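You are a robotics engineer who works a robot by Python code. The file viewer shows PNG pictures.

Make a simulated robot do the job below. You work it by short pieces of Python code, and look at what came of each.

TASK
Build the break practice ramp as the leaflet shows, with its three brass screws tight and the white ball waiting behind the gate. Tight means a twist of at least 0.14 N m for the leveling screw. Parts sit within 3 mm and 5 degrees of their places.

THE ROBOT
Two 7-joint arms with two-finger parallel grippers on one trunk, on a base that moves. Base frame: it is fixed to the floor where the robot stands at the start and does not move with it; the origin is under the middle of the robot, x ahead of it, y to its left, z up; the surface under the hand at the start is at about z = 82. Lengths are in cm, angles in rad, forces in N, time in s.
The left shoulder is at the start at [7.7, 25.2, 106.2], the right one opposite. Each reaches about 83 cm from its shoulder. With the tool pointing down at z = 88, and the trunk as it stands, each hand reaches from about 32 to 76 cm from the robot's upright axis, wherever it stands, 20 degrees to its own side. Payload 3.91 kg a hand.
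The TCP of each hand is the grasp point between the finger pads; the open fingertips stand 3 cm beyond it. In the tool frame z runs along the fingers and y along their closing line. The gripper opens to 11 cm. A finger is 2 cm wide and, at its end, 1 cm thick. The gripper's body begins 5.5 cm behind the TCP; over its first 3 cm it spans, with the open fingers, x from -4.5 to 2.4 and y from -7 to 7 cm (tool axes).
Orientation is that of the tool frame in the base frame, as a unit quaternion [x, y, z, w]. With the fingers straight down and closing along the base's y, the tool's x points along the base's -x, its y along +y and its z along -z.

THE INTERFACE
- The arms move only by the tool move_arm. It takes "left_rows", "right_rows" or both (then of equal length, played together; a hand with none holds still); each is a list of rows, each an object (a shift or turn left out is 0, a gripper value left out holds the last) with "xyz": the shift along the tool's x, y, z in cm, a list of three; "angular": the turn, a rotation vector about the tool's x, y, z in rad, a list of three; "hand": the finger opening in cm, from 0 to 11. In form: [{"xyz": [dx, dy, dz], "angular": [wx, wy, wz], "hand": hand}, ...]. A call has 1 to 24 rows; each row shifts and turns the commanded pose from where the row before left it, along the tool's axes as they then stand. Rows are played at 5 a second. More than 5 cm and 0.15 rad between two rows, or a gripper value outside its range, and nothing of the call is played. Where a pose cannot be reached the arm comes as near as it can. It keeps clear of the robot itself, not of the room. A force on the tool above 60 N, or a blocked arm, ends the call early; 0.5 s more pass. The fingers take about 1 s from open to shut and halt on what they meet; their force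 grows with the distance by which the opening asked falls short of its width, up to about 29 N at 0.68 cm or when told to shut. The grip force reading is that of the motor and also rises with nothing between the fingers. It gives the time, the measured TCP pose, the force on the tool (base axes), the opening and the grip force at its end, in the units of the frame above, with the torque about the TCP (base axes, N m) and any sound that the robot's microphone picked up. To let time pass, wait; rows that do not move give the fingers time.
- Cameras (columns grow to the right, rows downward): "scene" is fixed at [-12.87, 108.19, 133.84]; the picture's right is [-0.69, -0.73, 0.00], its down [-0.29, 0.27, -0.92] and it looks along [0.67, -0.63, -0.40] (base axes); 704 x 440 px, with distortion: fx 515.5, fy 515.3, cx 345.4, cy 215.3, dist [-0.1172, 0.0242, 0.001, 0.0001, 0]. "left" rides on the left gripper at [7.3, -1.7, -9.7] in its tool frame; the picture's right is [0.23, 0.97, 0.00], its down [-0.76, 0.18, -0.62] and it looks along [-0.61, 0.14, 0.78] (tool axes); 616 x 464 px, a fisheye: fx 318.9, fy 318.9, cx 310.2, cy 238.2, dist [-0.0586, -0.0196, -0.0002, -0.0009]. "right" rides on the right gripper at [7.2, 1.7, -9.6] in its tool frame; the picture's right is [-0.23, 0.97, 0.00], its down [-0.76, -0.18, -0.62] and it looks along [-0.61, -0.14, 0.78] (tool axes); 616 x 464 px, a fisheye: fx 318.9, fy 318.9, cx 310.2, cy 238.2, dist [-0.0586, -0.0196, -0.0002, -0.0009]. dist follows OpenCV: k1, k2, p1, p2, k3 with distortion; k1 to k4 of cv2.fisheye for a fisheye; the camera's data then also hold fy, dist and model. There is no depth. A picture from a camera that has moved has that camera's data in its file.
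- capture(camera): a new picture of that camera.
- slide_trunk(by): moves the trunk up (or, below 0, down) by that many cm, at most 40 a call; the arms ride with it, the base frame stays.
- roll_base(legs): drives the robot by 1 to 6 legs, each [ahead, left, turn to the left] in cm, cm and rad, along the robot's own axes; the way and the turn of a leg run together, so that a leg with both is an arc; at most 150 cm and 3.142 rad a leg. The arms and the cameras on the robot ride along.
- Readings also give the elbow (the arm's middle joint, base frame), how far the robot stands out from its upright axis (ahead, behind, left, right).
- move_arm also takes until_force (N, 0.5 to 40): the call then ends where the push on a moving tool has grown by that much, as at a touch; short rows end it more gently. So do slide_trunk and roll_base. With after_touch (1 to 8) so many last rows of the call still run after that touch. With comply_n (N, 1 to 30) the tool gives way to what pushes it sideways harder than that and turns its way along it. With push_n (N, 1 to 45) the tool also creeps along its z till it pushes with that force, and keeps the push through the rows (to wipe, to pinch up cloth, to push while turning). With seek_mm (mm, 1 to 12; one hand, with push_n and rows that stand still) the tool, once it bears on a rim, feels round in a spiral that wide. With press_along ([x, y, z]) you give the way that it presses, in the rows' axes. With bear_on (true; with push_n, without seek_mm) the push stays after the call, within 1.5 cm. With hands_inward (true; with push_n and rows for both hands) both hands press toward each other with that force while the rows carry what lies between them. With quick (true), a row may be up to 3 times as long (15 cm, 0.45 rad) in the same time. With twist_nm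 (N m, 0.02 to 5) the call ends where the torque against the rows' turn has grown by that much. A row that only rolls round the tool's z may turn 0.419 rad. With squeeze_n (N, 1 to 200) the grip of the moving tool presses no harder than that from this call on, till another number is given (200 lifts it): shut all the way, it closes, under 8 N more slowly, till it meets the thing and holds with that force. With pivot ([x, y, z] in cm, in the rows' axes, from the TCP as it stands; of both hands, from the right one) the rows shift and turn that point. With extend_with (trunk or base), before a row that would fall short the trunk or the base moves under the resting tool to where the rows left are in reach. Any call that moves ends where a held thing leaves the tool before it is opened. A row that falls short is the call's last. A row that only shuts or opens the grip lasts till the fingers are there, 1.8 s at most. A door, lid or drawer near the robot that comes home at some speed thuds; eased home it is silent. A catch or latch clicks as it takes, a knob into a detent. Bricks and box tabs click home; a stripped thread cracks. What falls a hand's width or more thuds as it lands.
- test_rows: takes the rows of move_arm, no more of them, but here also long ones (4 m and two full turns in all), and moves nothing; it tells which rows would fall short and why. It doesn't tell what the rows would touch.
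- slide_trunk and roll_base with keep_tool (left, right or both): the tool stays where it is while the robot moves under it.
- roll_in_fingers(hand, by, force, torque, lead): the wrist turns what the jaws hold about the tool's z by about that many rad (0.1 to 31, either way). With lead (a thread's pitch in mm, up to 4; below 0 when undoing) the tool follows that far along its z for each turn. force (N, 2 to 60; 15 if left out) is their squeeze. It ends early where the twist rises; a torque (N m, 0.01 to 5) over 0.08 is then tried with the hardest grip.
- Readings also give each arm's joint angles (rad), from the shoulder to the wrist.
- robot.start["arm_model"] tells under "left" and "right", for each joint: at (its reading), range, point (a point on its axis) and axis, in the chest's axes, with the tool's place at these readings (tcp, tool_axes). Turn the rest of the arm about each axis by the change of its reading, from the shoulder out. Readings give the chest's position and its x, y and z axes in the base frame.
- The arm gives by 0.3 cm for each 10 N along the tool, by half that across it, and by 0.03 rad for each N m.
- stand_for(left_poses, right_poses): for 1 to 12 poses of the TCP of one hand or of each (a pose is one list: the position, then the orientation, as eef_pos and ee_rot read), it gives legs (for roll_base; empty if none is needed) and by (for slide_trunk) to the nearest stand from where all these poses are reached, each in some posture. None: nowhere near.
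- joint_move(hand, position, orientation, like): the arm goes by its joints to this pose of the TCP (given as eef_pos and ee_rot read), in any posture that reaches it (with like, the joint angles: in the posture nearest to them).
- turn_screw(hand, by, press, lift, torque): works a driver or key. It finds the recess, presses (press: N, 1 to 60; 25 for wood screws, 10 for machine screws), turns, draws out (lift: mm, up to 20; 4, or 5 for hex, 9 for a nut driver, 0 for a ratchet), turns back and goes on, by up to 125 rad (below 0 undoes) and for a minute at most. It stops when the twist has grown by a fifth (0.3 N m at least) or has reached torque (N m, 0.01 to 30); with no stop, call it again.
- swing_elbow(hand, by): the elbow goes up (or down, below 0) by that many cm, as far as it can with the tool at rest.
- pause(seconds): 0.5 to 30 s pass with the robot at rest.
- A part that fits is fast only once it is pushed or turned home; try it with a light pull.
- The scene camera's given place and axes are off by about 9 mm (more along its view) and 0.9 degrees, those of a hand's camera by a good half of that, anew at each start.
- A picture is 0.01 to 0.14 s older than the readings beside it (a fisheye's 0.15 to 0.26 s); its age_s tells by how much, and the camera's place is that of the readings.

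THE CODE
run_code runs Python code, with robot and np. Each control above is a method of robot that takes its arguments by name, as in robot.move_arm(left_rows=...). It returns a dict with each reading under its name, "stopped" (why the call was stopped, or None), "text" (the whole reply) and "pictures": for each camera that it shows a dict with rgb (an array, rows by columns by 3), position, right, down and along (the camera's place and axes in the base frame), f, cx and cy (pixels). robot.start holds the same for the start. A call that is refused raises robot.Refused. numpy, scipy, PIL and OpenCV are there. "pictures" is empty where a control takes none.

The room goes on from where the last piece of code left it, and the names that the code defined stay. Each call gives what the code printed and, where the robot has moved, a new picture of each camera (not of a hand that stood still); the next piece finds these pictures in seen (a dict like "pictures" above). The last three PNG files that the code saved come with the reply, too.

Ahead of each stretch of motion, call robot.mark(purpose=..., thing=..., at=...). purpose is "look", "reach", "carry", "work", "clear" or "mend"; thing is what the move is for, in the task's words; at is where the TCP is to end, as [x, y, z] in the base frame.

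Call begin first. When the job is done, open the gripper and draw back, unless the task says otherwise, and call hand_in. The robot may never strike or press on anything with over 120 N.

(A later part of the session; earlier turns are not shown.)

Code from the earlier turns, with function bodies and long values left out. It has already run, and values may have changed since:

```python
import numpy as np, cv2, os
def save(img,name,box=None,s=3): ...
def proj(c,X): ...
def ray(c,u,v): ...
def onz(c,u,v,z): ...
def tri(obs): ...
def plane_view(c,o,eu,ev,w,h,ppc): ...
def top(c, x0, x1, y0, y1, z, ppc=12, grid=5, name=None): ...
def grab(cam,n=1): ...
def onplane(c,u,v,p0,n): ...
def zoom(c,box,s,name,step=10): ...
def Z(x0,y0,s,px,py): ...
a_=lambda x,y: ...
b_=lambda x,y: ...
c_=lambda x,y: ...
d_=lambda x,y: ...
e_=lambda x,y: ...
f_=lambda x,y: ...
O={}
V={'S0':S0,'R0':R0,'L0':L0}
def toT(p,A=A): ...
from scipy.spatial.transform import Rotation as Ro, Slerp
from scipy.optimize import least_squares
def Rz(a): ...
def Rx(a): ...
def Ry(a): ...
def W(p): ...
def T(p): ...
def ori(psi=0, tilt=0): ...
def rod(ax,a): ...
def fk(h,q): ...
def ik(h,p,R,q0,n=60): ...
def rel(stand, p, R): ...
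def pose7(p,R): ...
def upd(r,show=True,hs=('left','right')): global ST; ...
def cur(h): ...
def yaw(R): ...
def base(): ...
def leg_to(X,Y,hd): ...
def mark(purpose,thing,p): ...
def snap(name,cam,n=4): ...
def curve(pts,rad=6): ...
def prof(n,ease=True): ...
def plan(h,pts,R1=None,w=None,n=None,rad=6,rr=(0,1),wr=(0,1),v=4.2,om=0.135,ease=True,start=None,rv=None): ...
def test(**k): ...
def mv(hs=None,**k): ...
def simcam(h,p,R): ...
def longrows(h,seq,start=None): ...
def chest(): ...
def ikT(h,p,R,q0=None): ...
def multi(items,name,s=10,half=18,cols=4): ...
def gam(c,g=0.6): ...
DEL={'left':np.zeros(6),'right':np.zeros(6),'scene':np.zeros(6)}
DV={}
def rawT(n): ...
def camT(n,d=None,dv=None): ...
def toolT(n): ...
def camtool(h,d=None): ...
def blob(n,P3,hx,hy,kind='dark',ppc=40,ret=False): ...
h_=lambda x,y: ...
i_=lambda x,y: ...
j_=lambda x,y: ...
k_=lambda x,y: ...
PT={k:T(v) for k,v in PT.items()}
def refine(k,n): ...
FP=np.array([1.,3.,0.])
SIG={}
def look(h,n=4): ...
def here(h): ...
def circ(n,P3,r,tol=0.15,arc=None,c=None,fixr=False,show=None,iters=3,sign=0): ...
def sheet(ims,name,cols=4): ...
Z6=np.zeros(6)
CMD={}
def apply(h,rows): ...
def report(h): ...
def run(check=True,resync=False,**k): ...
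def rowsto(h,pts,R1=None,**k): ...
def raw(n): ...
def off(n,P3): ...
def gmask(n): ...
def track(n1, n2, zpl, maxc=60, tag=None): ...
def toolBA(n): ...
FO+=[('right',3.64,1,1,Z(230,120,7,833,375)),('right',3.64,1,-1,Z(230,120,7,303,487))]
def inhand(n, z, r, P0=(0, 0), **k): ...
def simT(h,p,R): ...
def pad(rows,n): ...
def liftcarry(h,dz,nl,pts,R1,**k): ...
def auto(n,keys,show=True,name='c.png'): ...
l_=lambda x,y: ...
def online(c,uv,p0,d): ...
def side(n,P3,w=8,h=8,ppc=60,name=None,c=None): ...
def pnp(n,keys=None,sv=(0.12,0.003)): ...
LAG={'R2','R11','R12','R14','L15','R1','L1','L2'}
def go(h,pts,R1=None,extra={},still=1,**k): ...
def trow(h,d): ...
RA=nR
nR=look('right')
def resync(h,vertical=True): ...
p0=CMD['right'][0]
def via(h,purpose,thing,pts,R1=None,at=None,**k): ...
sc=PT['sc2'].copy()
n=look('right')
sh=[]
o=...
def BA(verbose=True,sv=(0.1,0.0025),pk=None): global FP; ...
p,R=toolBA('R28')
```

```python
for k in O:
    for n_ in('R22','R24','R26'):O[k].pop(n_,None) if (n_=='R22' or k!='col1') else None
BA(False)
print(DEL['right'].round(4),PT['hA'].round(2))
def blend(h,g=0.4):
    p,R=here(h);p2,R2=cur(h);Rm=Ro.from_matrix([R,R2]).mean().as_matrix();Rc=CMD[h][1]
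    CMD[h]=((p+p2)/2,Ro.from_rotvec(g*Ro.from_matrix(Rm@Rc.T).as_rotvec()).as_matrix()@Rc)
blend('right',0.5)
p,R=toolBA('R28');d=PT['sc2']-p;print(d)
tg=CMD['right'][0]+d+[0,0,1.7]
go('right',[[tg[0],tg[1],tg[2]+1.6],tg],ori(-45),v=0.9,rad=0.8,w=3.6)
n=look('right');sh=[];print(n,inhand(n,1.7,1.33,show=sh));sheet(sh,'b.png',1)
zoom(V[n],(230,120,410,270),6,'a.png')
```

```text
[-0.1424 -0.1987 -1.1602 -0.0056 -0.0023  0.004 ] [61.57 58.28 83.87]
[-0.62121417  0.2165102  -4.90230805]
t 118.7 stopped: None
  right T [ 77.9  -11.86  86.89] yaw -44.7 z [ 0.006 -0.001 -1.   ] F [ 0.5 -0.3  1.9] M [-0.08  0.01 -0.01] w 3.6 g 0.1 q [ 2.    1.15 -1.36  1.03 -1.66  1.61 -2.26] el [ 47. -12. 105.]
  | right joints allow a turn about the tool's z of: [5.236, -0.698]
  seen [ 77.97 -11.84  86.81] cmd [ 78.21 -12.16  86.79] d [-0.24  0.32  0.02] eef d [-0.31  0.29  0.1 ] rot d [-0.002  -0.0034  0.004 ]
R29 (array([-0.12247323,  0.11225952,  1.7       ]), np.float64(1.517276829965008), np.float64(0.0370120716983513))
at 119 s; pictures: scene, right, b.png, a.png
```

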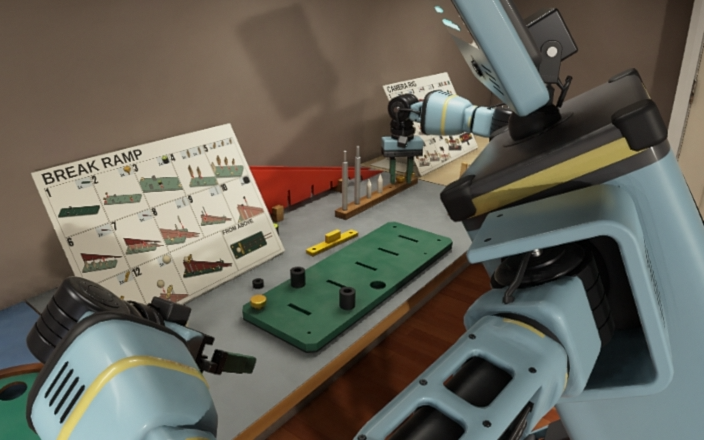

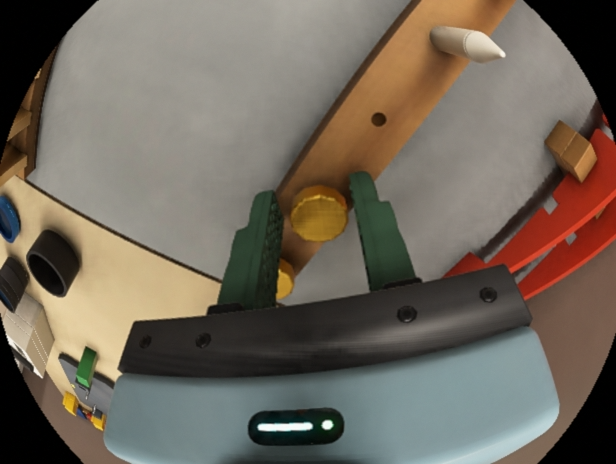

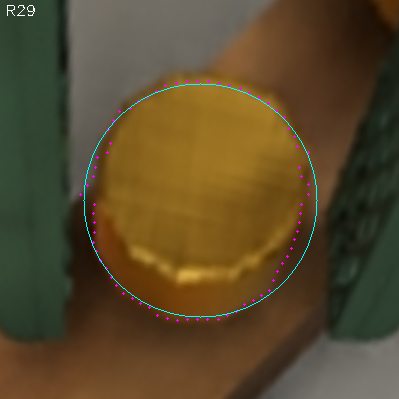

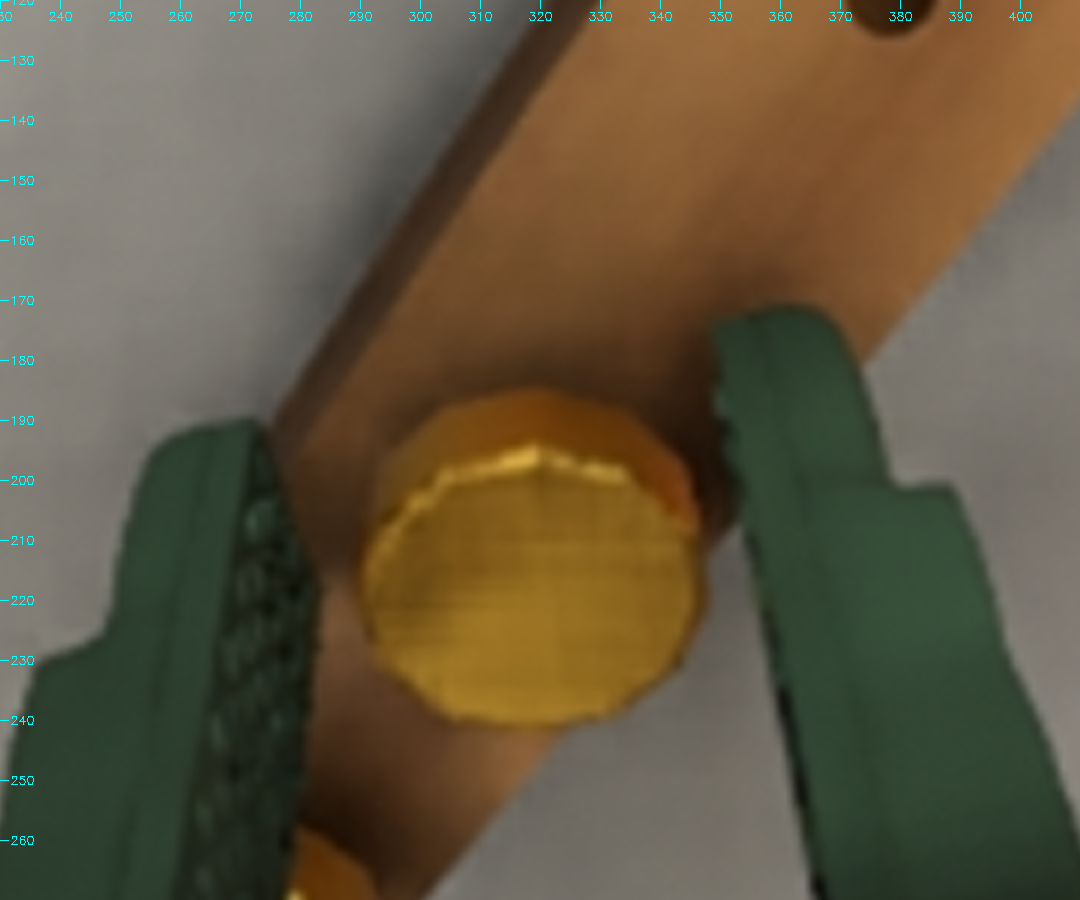

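```python
o=inhand(n,1.7,1.33,P0=(-0.4,0.12),fixr=True,tol=0.1);print(o)
run(right_rows=[{'xyz':[o[0][0]*0.9,o[0][1]+0.03,-0.05]},{},{}],check=False)
n=look('right');sh=[];o=inhand(n,1.7,1.33,show=sh,fixr=True,tol=0.1);print(n,o);sheet(sh,'b.png',1)
```

```text
(array([-0.42109282,  0.11830913,  1.7       ]), 1.33, np.float64(0.032622194582575204))
t 119.5 stopped: None
  right T [ 78.21 -11.98  86.78] yaw -44.8 z [-0.002  0.001 -1.   ] F [-2.5  1.6  2.9] M [0.09 0.09 0.07] w 3.61 g 0.1 q [ 2.    1.14 -1.36  1.   -1.66  1.61 -2.28] el [ 47. -12. 105.]
  | right joints allow a turn about the tool's z of: [5.236, -0.698]
  seen [ 78.44 -12.    86.73] cmd [ 78.58 -12.32  86.84] d [-0.15  0.32 -0.11] eef d [-0.38  0.34 -0.06] rot d [-0.0004  0.0009  0.0056]
R30 (array([-0.2381776 , -0.12665311,  1.7       ]), 1.33, np.float64(0.025141998095179474))
at 120 s; pictures: scene, b.png
```

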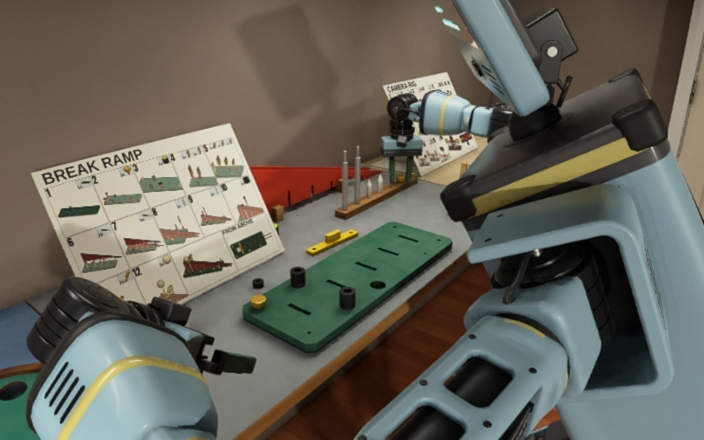

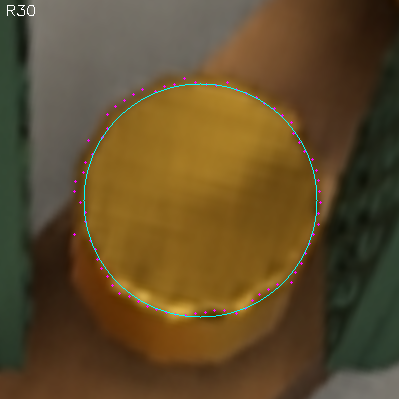

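```python
run(right_rows=[{'xyz':[0.0,-0.06,-0.28]},{},{}],check=False)
n=look('right');sh=[];o=inhand(n,1.7,1.33,show=sh,fixr=True,tol=0.1);print(n,o,inhand(n,1.7,1.33,P0=o[0][:2],tol=0.08))
if abs(o[0][0])<0.17 and abs(o[0][1]+0.04)<0.2:
    run(right_rows=[{'hand':0}],check=False)
    n=look('right');print(n,inhand(n,1.7,1.33,show=sh,fixr=True,tol=0.1))
sheet(sh,'b.png',2)
```

```text
t 120.2 stopped: None
  right T [ 78.15 -12.03  86.94] yaw -44.8 z [ 0.  0. -1.] F [-0.3  0.   0.3] M [-0.03 -0.01 -0.04] w 3.61 g 0.1 q [ 2.    1.14 -1.36  1.   -1.66  1.62 -2.28] el [ 47. -12. 105.]
  | right joints allow a turn about the tool's z of: [5.236, -0.698]
  seen [ 78.28 -12.2   87.02] cmd [ 78.54 -12.36  87.12] d [-0.26  0.16 -0.09] eef d [-0.39  0.33 -0.18] rot d [-0.001  -0.0018  0.0039]
R31 (array([-0.05423787,  0.0089184 ,  1.7       ]), 1.33, np.float64(0.04360003819392411)) (array([-0.03757339,  0.03881915,  1.7       ]), np.float64(1.3017075039766732), np.float64(0.028274430945497198))
t 120.8 stopped: None
  right T [ 78.16 -12.03  86.94] yaw -44.8 z [ 0.  0. -1.] F [ 0.3  0.3 -0.4] M [ 0.02 -0.   -0.01] w 2.68 g 29.3 q [ 2.    1.14 -1.36  1.   -1.66  1.62 -2.28] el [ 47. -12. 105.]
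  | right joints allow a turn about the tool's z of: [5.236, -0.698]
  seen [ 78.29 -12.21  87.01] cmd [ 78.54 -12.36  87.12] d [-0.25  0.15 -0.1 ] eef d [-0.38  0.33 -0.18] rot d [-0.001  -0.0019  0.0038]
R32 (array([-0.07754381, -0.0715442 ,  1.7       ]), 1.33, np.float64(0.04029404527614522))
at 121 s; pictures: scene, right, b.png
```

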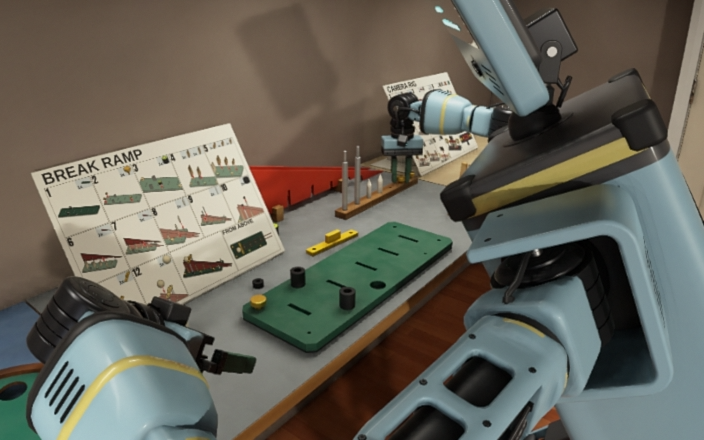

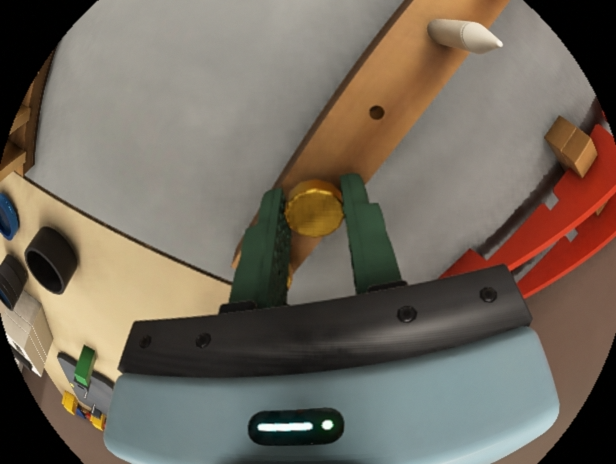

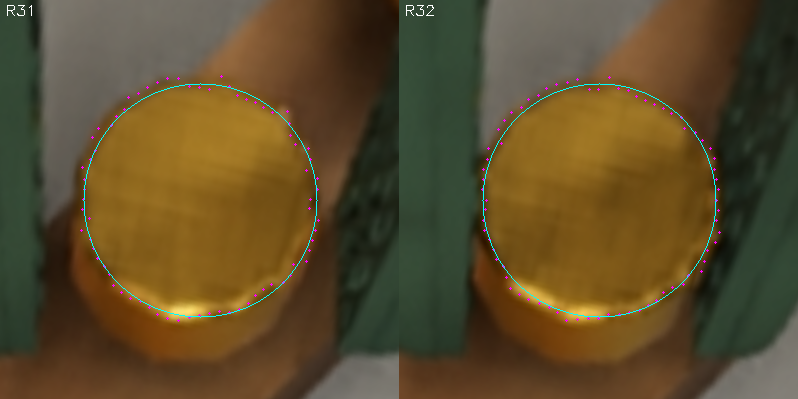

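```python
blend('right',0.6);p0=CMD['right'][0];hB=PT['hB'].copy()
rR,ps=liftcarry('right',2.6,3,[p0+[0,0,9],[64,5,97],[51,46,95],[hB[0],hB[1],94],[hB[0],hB[1],89.4]],ori(30),rad=[5,10,6,3],v=4.9)
print(len(rR))
mark('carry','brass screw',[hB[0],hB[1],88])
run(right_rows=pad(rR,min(24,len(rR)+1)))
nR=look('right');nL=look('left');DV[nL]=DV['L15'].copy();print(nR,nL)
auto(nR,['s1','s2','s3','kF','kN','gL','gR']);p,R=pnp(nR);print('hole in tool',(R.T@(PT['hB']-p)).round(2),inhand(nR,1.7,1.33,fixr=True,tol=0.1))
side(nL,PT['hB']+[0,0,1.5],7,6,120,'a.png');zoom(gam(V[nR]),(250,130,390,260),6,'b.png')
```

```text
23
t 125.8 stopped: None
  right T [50.36 58.38 89.45] yaw 29.7 z [-0.004  0.001 -1.   ] F [ 0.2 -0.  -1.1] M [-0.01  0.01  0.  ] w 2.68 g 29.2 q [ 2.12 -0.14 -1.5   1.44 -1.59  1.64 -1.85] el [ 55.  28. 106.]
  | right joints allow a turn about the tool's z of: [4.887, -1.047]
  seen [50.12 58.44 89.34] cmd [50.01 58.14 89.4 ] d [ 0.11  0.3  -0.06] eef d [0.35 0.24 0.05] rot d [ 0.0037  0.0022 -0.0054]
R33 L34
pnp R33 ['s3', 's2', 'kF', 'kN', 'gL'] rms 0.40 tool [50.37 58.24 89.36] z [-1.6e-03  8.0e-04 -1.0e+00] yaw 29.76 raw [50.12 58.44 89.34]
hole in tool [0.36 0.09 5.49] (array([-0.06271634, -0.02063066,  1.7       ]), 1.33, np.float64(0.020001098376220994))
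at 126 s; pictures: scene, right, c.png, a.png, b.png
```

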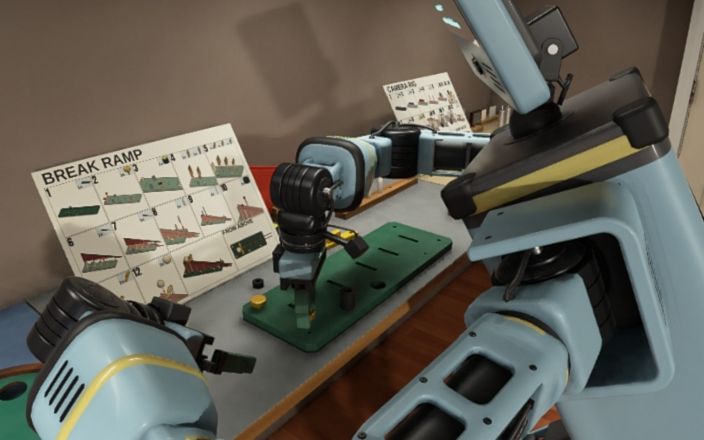

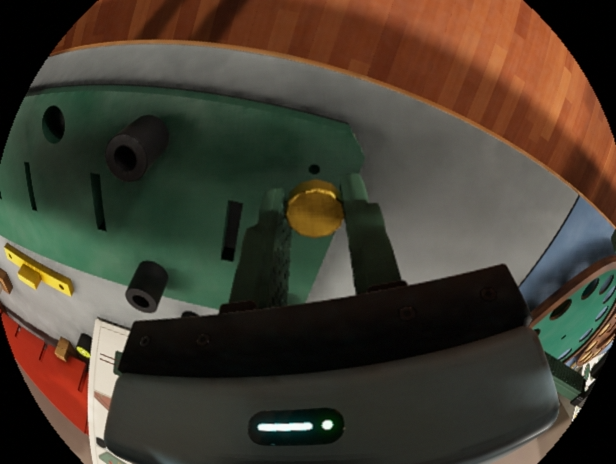

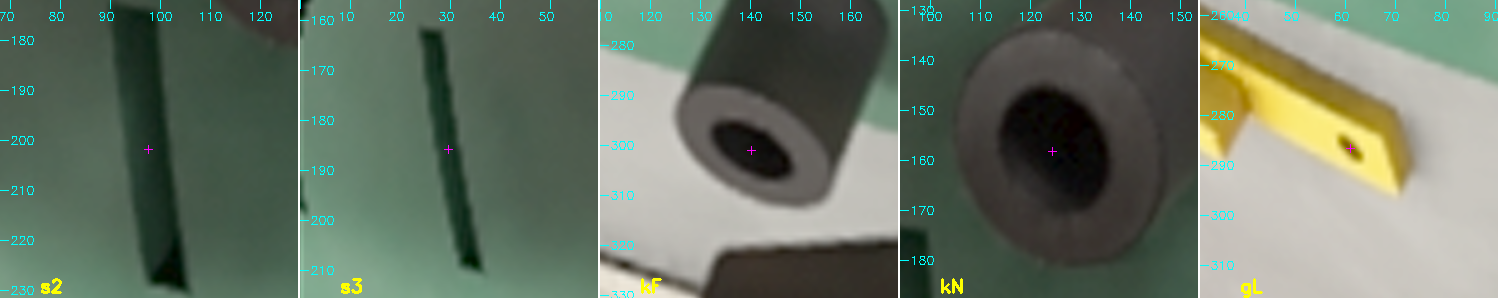

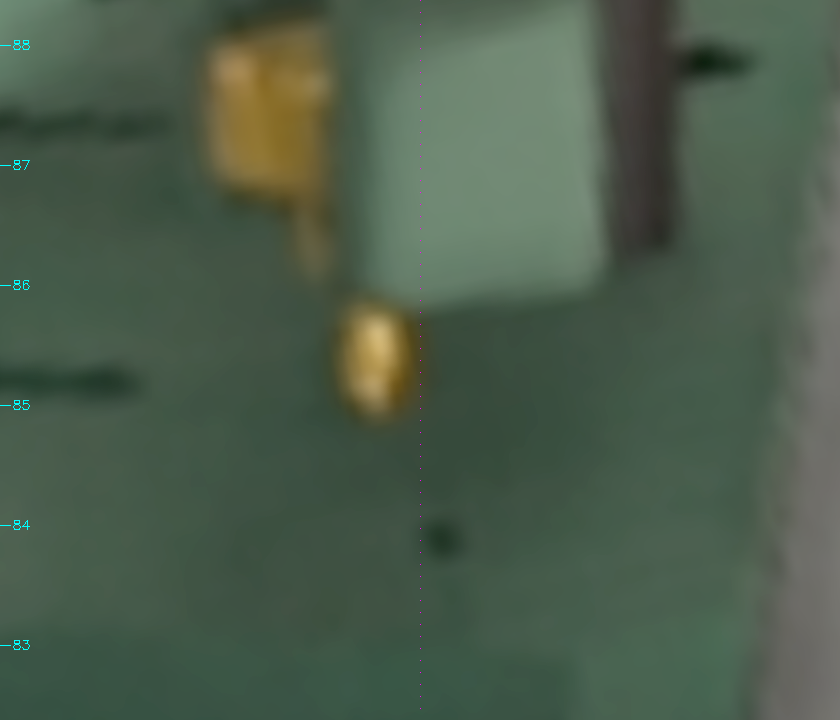

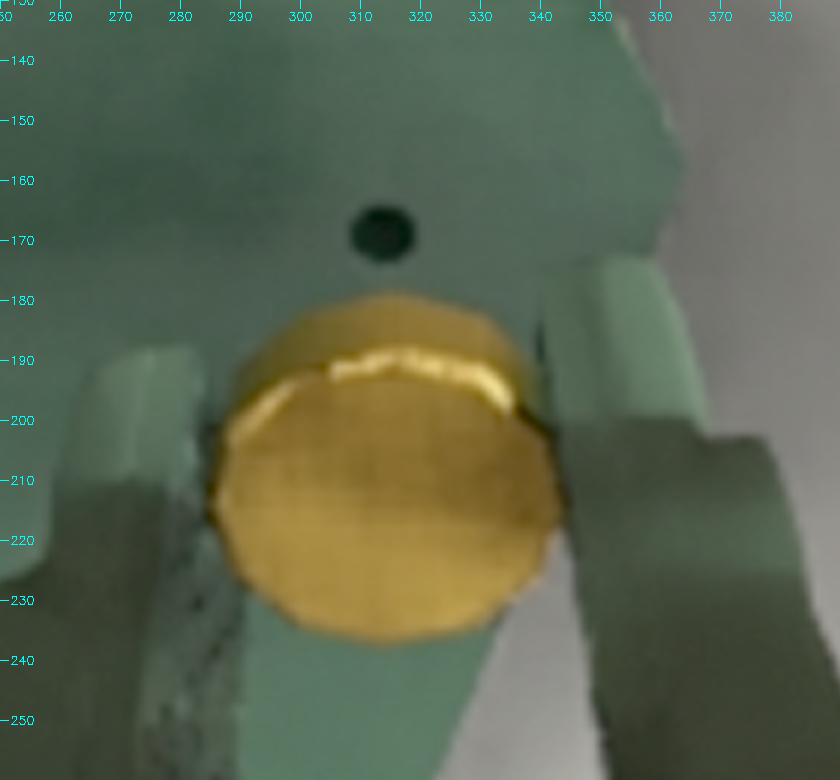

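```python
PLATE=['hA','hB','hC','pF','pN','s1','s2','s3','s4','s5','vh','kF','kN']
for k in PLATE+['gL','gR']:
    for n_ in('R33',):O[k].pop(n_,None)
PM={k:PT[k].copy() for k in PLATE}
def plate_obs(n,keys,show=None,margin=0):
    m=gmask(n);out={};items=[]
    for k in keys:
        c=camT(n);ext={'s':[[2.9,0,0],[-2.9,0,0]]}.get(k[0],[[0,0,0]])
        uv=proj(c,PT[k]+np.array(ext))
        if not all(4<u<612 and 4<v<460 and m[int(v),int(u)] for u,v in uv):continue
        P3=PT[k]
        try:
            if k[0] in'hp':q=blob(n,P3,0.9,0.9)
            elif k[0]=='s':q=blob(n,P3,3.5,1.3,'slot')
            elif k=='vh':q=circ(n,blob(n,P3,2.1,2.1,'slot',ret=True)[0],1.5,0.15,sign=1)[3]
            else:q=circ(n,blob(n,P3,1.0,1.0,ret=True)[0],0.72,0.12,sign=1)[3]
        except Exception as e:print(k,e);continue
        if q is not None:out[k]=q;items.append((gam(V[n]),*q,k))
    if show:multi(items,show,s=4,half=36,cols=5)
    return out
def pnp2(n,obs,sv=(0.3,0.003),P=None,sig=0.35):
    P=PT if P is None else P
    keys=list(obs);X=np.array([P[k] for k in keys]);uv=np.array([obs[k] for k in keys])
    f=lambda x:np.r_[((proj(camT(n,dv=x),X)-uv)/sig).ravel(),x/([sv[0]]*3+[sv[1]]*3)]
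    r=least_squares(f,np.zeros(6),loss='soft_l1',f_scale=2.,x_scale=[.1]*3+[.003]*3);DV[n]=r.x
    p,R=toolBA(n);print('pnp',n,{k:e.round(1).tolist() for k,e in zip(keys,r.fun[:-6].reshape(-1,2)*sig)},'\n tool',p.round(2),'z',R[:,2].round(4),'yaw %.2f'%yaw(R),'raw',toolT(n)[0].round(2),'yaw %.2f'%yaw(toolT(n)[1]));return p,R
ob=plate_obs(nR,['s2','s3','kF','kN','vh']);ob['hB']=Z(250,130,6,383,233)
p,R=pnp2(nR,ob);h=R.T@(PT['hB']-p);print('hole in tool',h.round(2),PT['hB']-p)
```

```text
pnp R33 {'s2': [-0.1, 0.8], 's3': [-0.1, 0.5], 'kF': [-0.0, -0.6], 'kN': [-0.1, -0.3], 'vh': [0.2, -0.2], 'hB': [0.1, 0.2]} 
 tool [50.37 58.25 89.39] z [-3.0e-04  2.3e-03 -1.0e+00] yaw 29.75 raw [50.12 58.44 89.34] yaw 29.69
hole in tool [0.37 0.07 5.52] [-0.36021518 -0.10738464 -5.51530056]
at 126 s; pictures: none, as the robot has not moved
```

```python
run(right_rows=[trow('right',[-0.3,-0.09,-0.25]),trow('right',[-0.16,-0.05,-0.3]),trow('right',[0,0,-0.15]),{},{}],check=False)
nR=look('right');nL=look('left');DV[nL]=DV['L15'].copy()
ob=plate_obs(nR,['s2','s3','kF','kN','vh']);p,R=pnp2(nR,ob);h=R.T@(PT['hB']-p);print('hole in tool',h.round(2),PT['hB']-p)
side(nL,PT['hB']+[0,0,1.5],7,6,120,'a.png');zoom(gam(V[nR]),(250,130,390,260),6,'b.png')
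```

```text
t 126.9 stopped: None
  right T [49.67 58.22 88.71] yaw 29.6 z [-0.005  0.003 -1.   ] F [0.3 0.3 0.1] M [ 0.02 -0.01  0.01] w 2.68 g 29.4 q [ 2.11 -0.14 -1.51  1.47 -1.6   1.63 -1.83] el [ 55.  28. 106.]
  | right joints allow a turn about the tool's z of: [4.887, -1.047]
  seen [49.56 58.07 88.68] cmd [49.55 58.   88.7 ] d [ 0.01  0.07 -0.02] eef d [0.12 0.22 0.01] rot d [ 0.0025  0.0023 -0.0062]
pnp R35 {'s2': [-0.2, 0.5], 's3': [0.1, 0.3], 'kN': [-0.1, -0.3], 'vh': [0.4, -0.2]} 
 tool [49.64 58.13 88.8 ] z [ 0.0022  0.0035 -1.    ] yaw 29.81 raw [49.56 58.07 88.68] yaw 29.64
hole in tool [-0.3  -0.18  4.92] [ 0.3644055   0.00976641 -4.91695698]
at 127 s; pictures: scene, right, a.png, b.png
```

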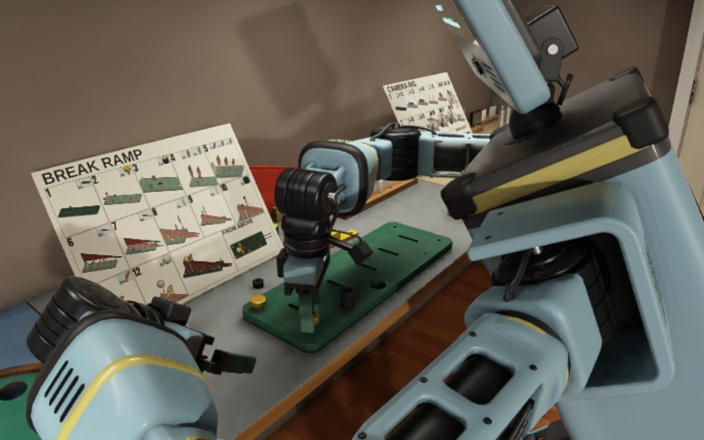

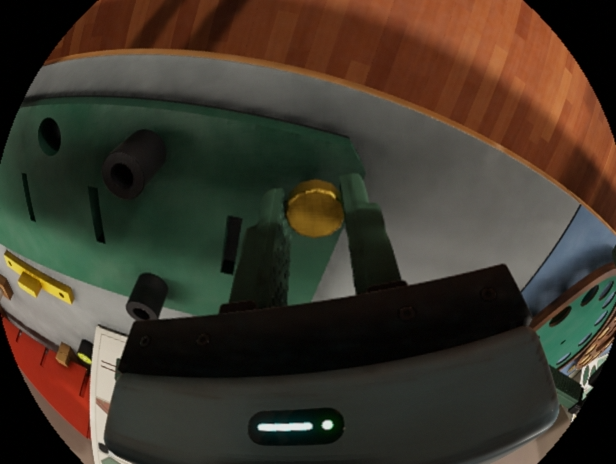

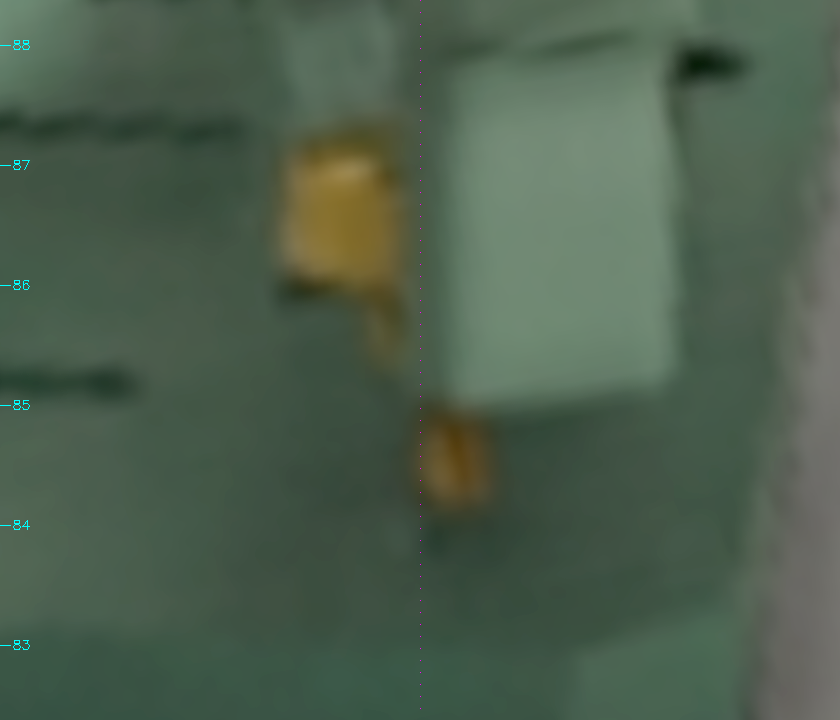

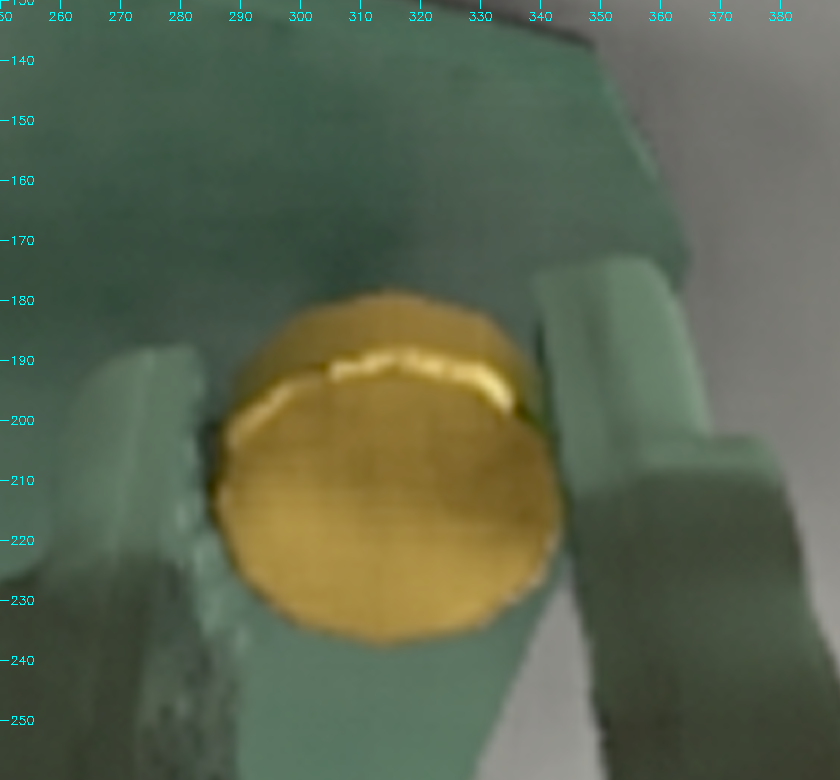

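```python
for n_ in('R33','R35'):
    ob=plate_obs(n_,['s2','s3','kN','vh']);p,R=pnp2(n_,ob,sv=(0.3,0.0015));print((PT['hB']-p-R[:,2]*4.5).round(2))
zoom(gam(V['R33']),(200,110,380,320),5,'a.png');zoom(gam(V['R35']),(200,110,380,320),5,'b.png')
```

```text
pnp R33 {'s2': [-0.1, 0.5], 's3': [0.1, 0.3], 'kN': [-0.2, -0.5], 'vh': [0.4, -0.1]} 
 tool [50.3  58.32 89.53] z [-0.0011  0.0037 -1.    ] yaw 29.76 raw [50.12 58.44 89.34] yaw 29.69
[-0.29 -0.2  -1.15]
pnp R35 {'s2': [-0.1, 0.8], 's3': [0.2, 0.4], 'kN': [-0.2, -0.6], 'vh': [0.5, -0.1]} 
 tool [49.68 58.14 88.79] z [-0.001   0.0026 -1.    ] yaw 29.72 raw [49.56 58.07 88.68] yaw 29.64
[ 0.33 -0.01 -0.41]
at 127 s; pictures: a.png, b.png
```

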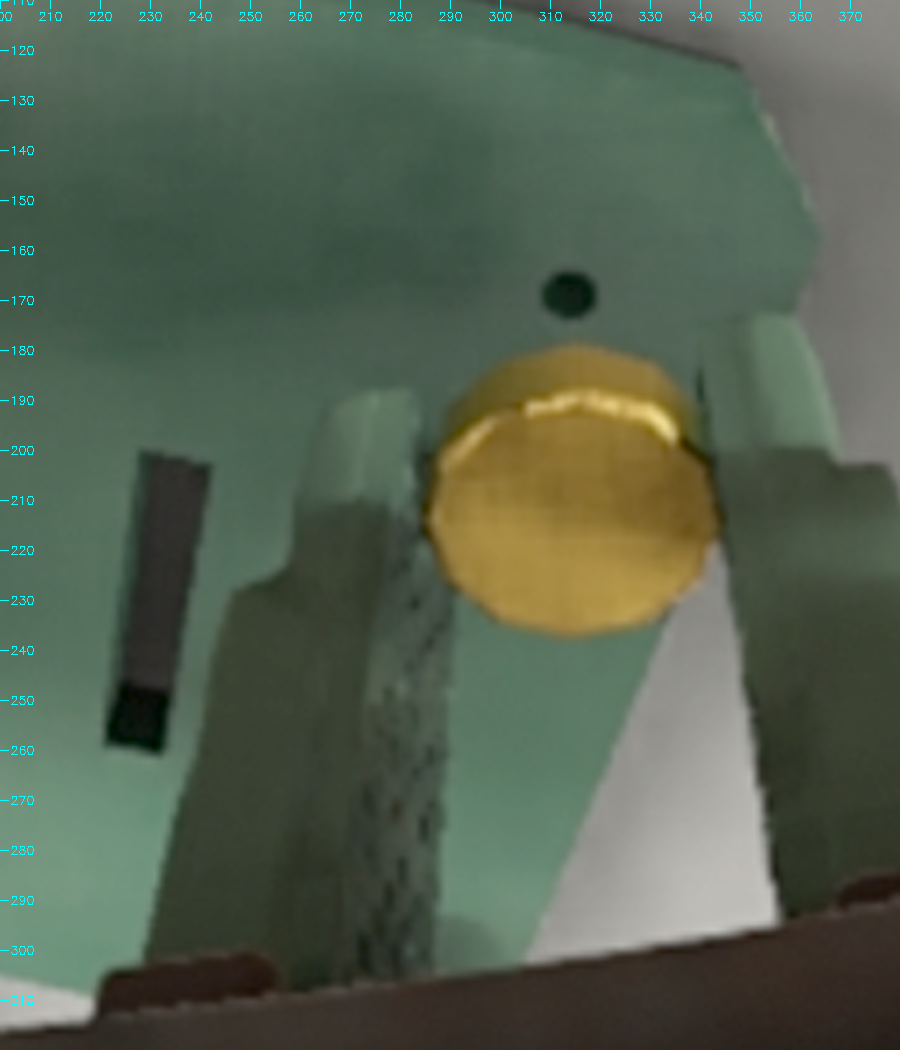

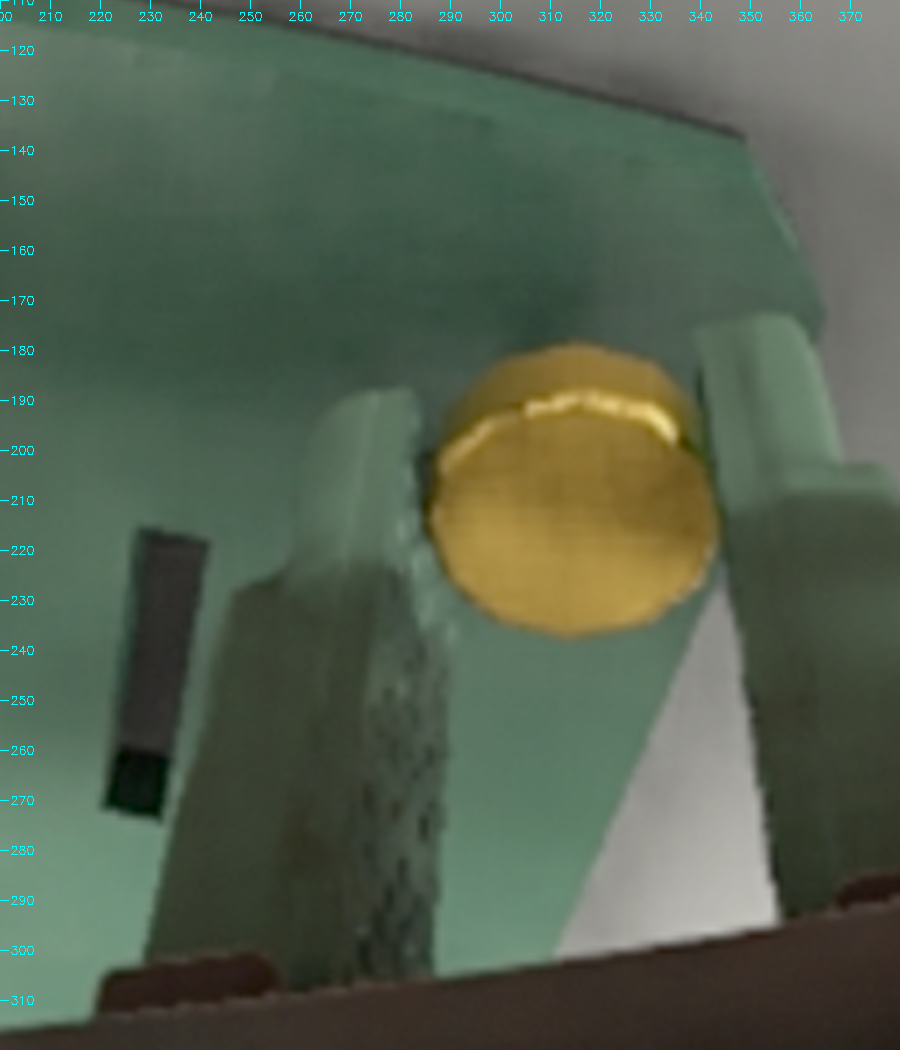

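```python
mark('work','brass screw (set into its hole)',[49.9,58.15,87.7])
rows=[trow('right',[0.09,0.04,-0.03]),trow('right',[0,0,-0.1])]+[trow('right',[0,0,-0.15])]*8
r=run(right_rows=rows,until_force=5,check=False)
nR=look('right');nL=look('left');DV[nL]=DV['L15'].copy()
ob=plate_obs(nR,['s2','s3','kN','vh']);p,R=pnp2(nR,ob,sv=(0.3,0.0015));print((PT['hB']-p-R[:,2]*4.5).round(2))
side(nL,PT['hB']+[0,0,1.5],7,6,120,'a.png')
```

```text
t 128.6 stopped: stopped in row 6 (right hand): the force on the tool changed by as much as was asked; the commanded pose now lies on the row's line, as far along as the tool got
  right T [49.74 58.11 88.59] yaw 29.6 z [-0.003  0.004 -1.   ] F [ 0.6  0.6 -0.6] M [-0.01 -0.04  0.  ] w 2.68 g 28.8 q [ 2.1  -0.14 -1.52  1.46 -1.6   1.62 -1.83] el [ 55.  28. 106.]
  | right joints allow a turn about the tool's z of: [4.887, -1.047]
  | stopped in row 6 (right hand): the force on the tool changed by as much as was asked; the commanded pose now lies on the row's line, as far along as the tool got
  seen [49.81 58.17 88.56] cmd [49.64 58.04 87.37] d [0.17 0.14 1.19] eef d [0.1  0.07 1.22] rot d [ 0.0018  0.0004 -0.0076]
pnp R37 {'s2': [-0.1, 0.8], 's3': [0.2, 0.5], 'kN': [-0.2, -0.8], 'vh': [0.4, -0.1]} 
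 tool [49.82 58.21 88.46] z [ 9.0e-04  1.9e-03 -1.0e+00] yaw 29.66 raw [49.81 58.17 88.56] yaw 29.56
[ 0.18 -0.08 -0.08]
at 129 s; pictures: scene, a.png
```

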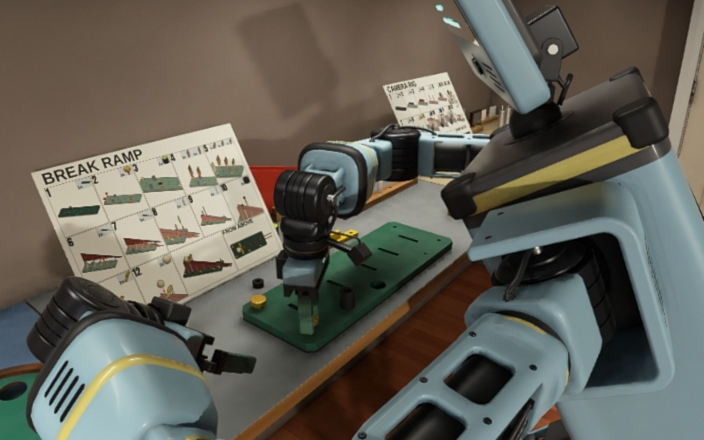

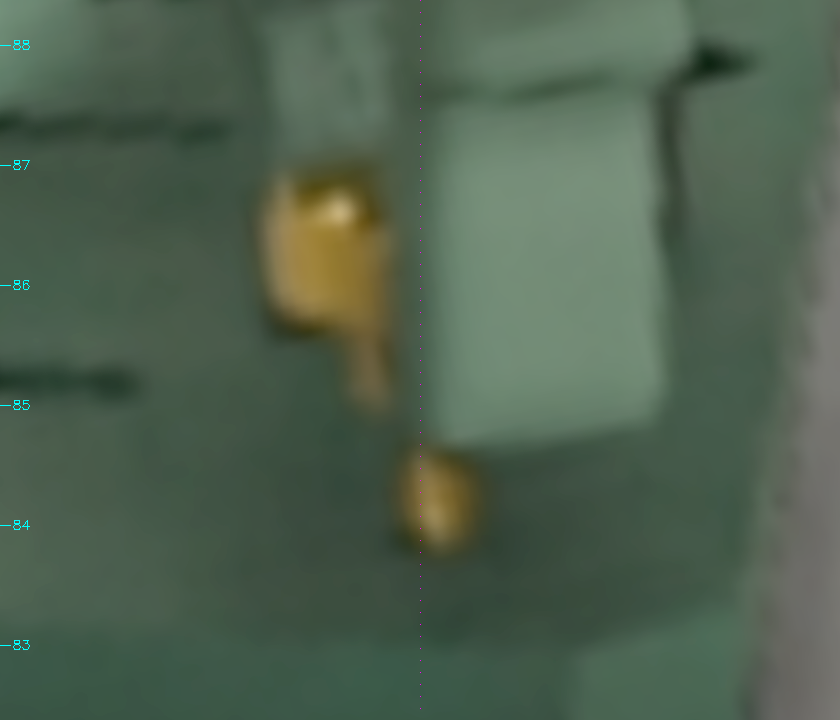

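```python
mark('work','brass screw (start the thread)',[49.8,58.15,87.7])
rows=[{},{}]+[{'angular':[0,0,0.4]}]*11+[{}]
r=run(right_rows=rows,push_n=5,twist_nm=0.12)
nL=look('left');DV[nL]=DV['L15'].copy()
side(nL,PT['hB']+[0,0,1.5],7,6,120,'a.png')
```

```text
t 132.4 stopped: None
  right T [49.87 58.25 87.68] yaw 137.7 z [ 0.003  0.001 -1.   ] F [1.2 0.8 5. ] M [-0.03  0.02  0.02] w 2.68 g 29.2 q [ 2.02 -0.15 -1.46  1.47 -1.7   1.69  2.56] el [ 55.  28. 104.]
  | right joints allow a turn about the tool's z of: [0.524, -5.411]
  seen [49.72 58.28 87.72] cmd [49.77 58.14 88.58] d [-0.05  0.14 -0.86] eef d [ 0.09  0.11 -0.9 ] rot d [ 0.0035 -0.0029 -0.0043]
at 132 s; pictures: scene, right, a.png
```

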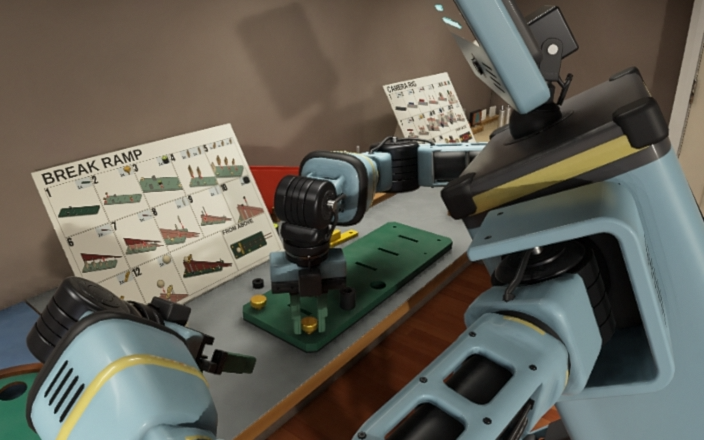

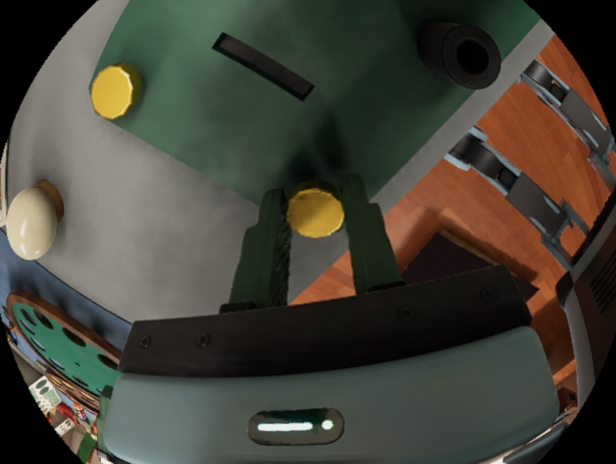

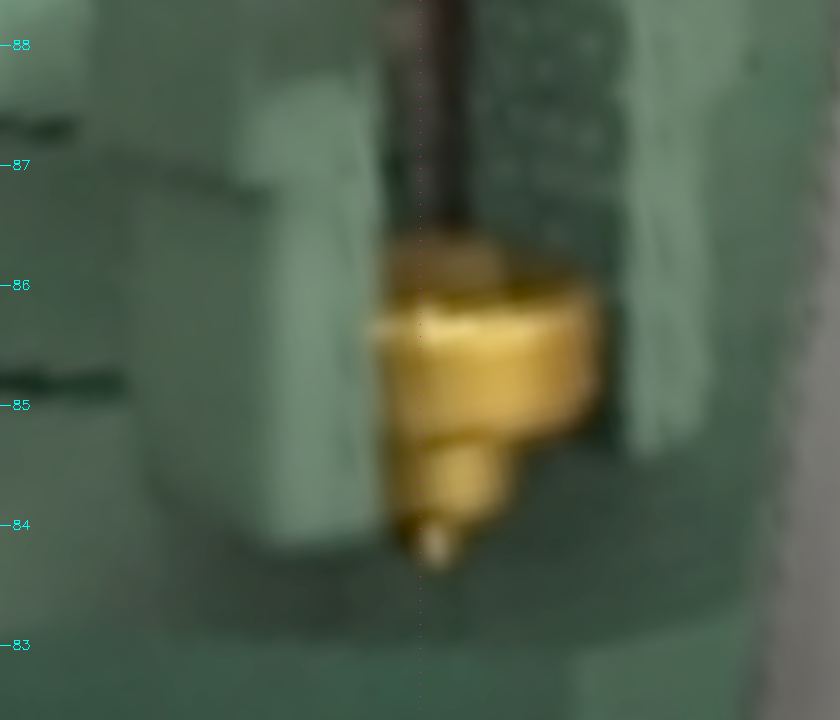

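```python
mark('work','brass screw (tighten)',[49.8,58.2,87.4])
def tighten():
    for i in range(2):
        r=upd(robot.roll_in_fingers(hand='right',by=31 if i==0 else 12,force=15,torque=0.2,lead=0.8),hs=['right'])
        if r['stopped']:break
tighten()
nR=look('right');nL=look('left');DV[nL]=DV['L15'].copy();print(nR,nL)
side(nL,PT['hB']+[0,0,1.5],7,6,120,'a.png')
```

```text
t 198.1 stopped: None
  right T [49.79 58.15 87.26] yaw 126.8 z [-0.001 -0.002 -1.   ] F [ 0.5  0.8 -1.2] M [ 0.01 -0.03  0.01] w 4.22 g 0.1 q [ 2.02 -0.15 -1.46  1.46 -1.69  1.68  2.75] el [ 54.  28. 103.]
  | fingers rolled: 19.024
  | strokes: 7
t 229.7 stopped: the twist at the wrist rose to the torque asked for
  right T [49.8  58.13 87.13] yaw -86.3 z [ 0.     0.003 -1.   ] F [ 0.1 -0.7  0.1] M [0.02 0.01 0.  ] w 4.2 g 0.0 q [ 2.07 -0.14 -1.52  1.46 -1.64  1.62  0.19] el [ 55.  28. 105.]
  | fingers rolled: 4.52
  | strokes: 4
  | stopped: the twist at the wrist rose to the torque asked for
R40 L41
at 230 s; pictures: scene, right, a.png
```

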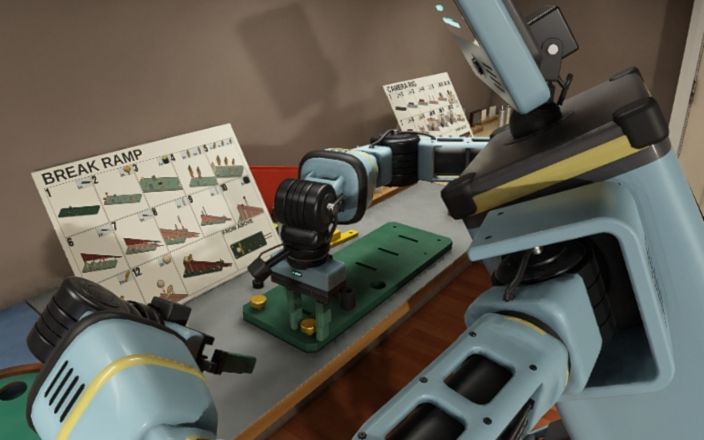

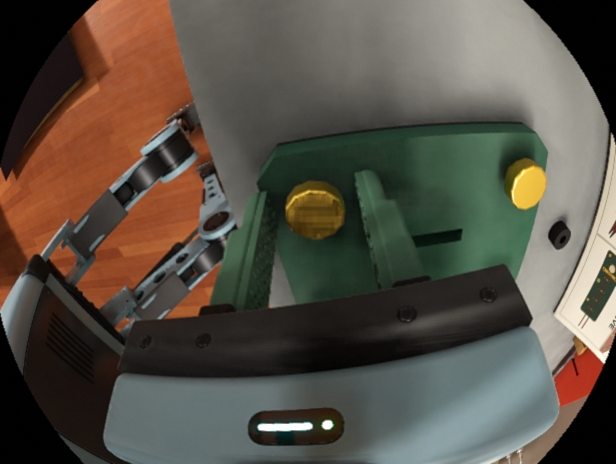

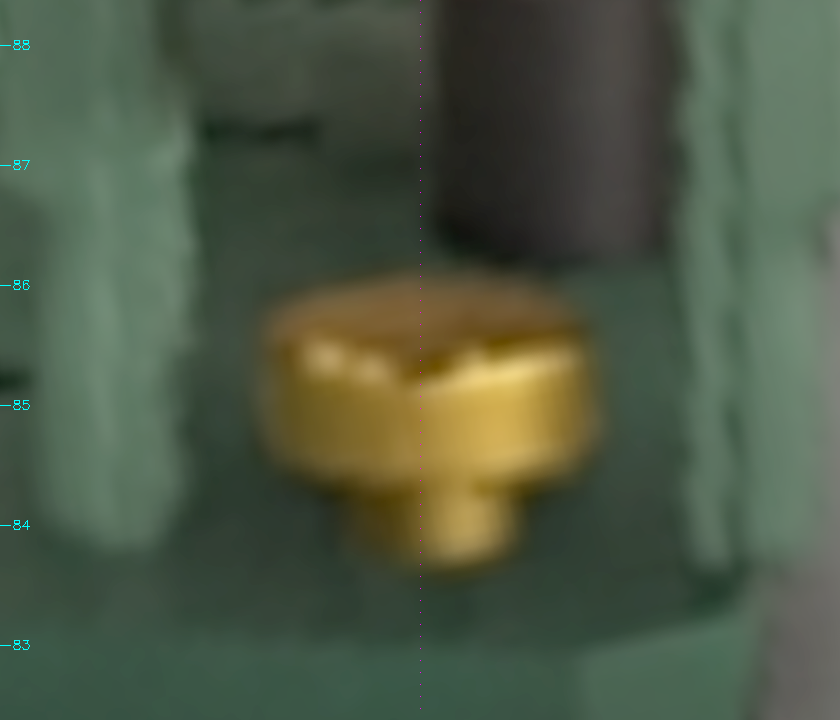

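```python
resync('right');p0=CMD['right'][0]
sc=np.array([78.2,-17.3,85.4])
via('right','reach','brass screw',[p0+[0,0,7],[66,3,94],[sc[0],sc[1],93.5],[sc[0],sc[1],89.3]],ori(-45),rad=[5,10,3.5],v=4.9,rr=(.05,.85),w=4.0,at=[sc[0],sc[1],87.1],still=3)
n=look('right');sh=[]
o=circ(n,sc,1.33,c=raw(n),show=sh,tol=0.3);o=circ(n,o[0],1.33,c=raw(n),show=sh,fixr=True,tol=0.1);print(n,o,off(n,o[0]));sheet(sh,'b.png',2)
```

```text
t 234.5 stopped: None
  right T [ 78.13 -17.13  88.97] yaw -45.1 z [ 0.001  0.002 -1.   ] F [ 0.3 -0.5 -0.5] M [ 0.02 -0.01  0.03] w 4.04 g 0.1 q [ 2.    1.1  -1.25  0.78 -1.76  1.67 -2.47] el [ 48. -11. 106.]
  | right joints allow a turn about the tool's z of: [5.411, -0.524]
  seen [ 78.29 -17.21  88.93] cmd [ 78.2 -17.3  89.3] d [ 0.09  0.09 -0.37] eef d [-0.07  0.17 -0.33] rot d [ 0.0002  0.0021 -0.0012]
R42 (array([ 78.26105646, -17.39794473,  85.4       ]), 1.33, np.float64(0.03570815885729339), (np.float64(312.2907768657809), np.float64(195.23171679389407))) [-0.02473935 -0.19077885 -3.53077754]
at 235 s; pictures: scene, right, b.png
```

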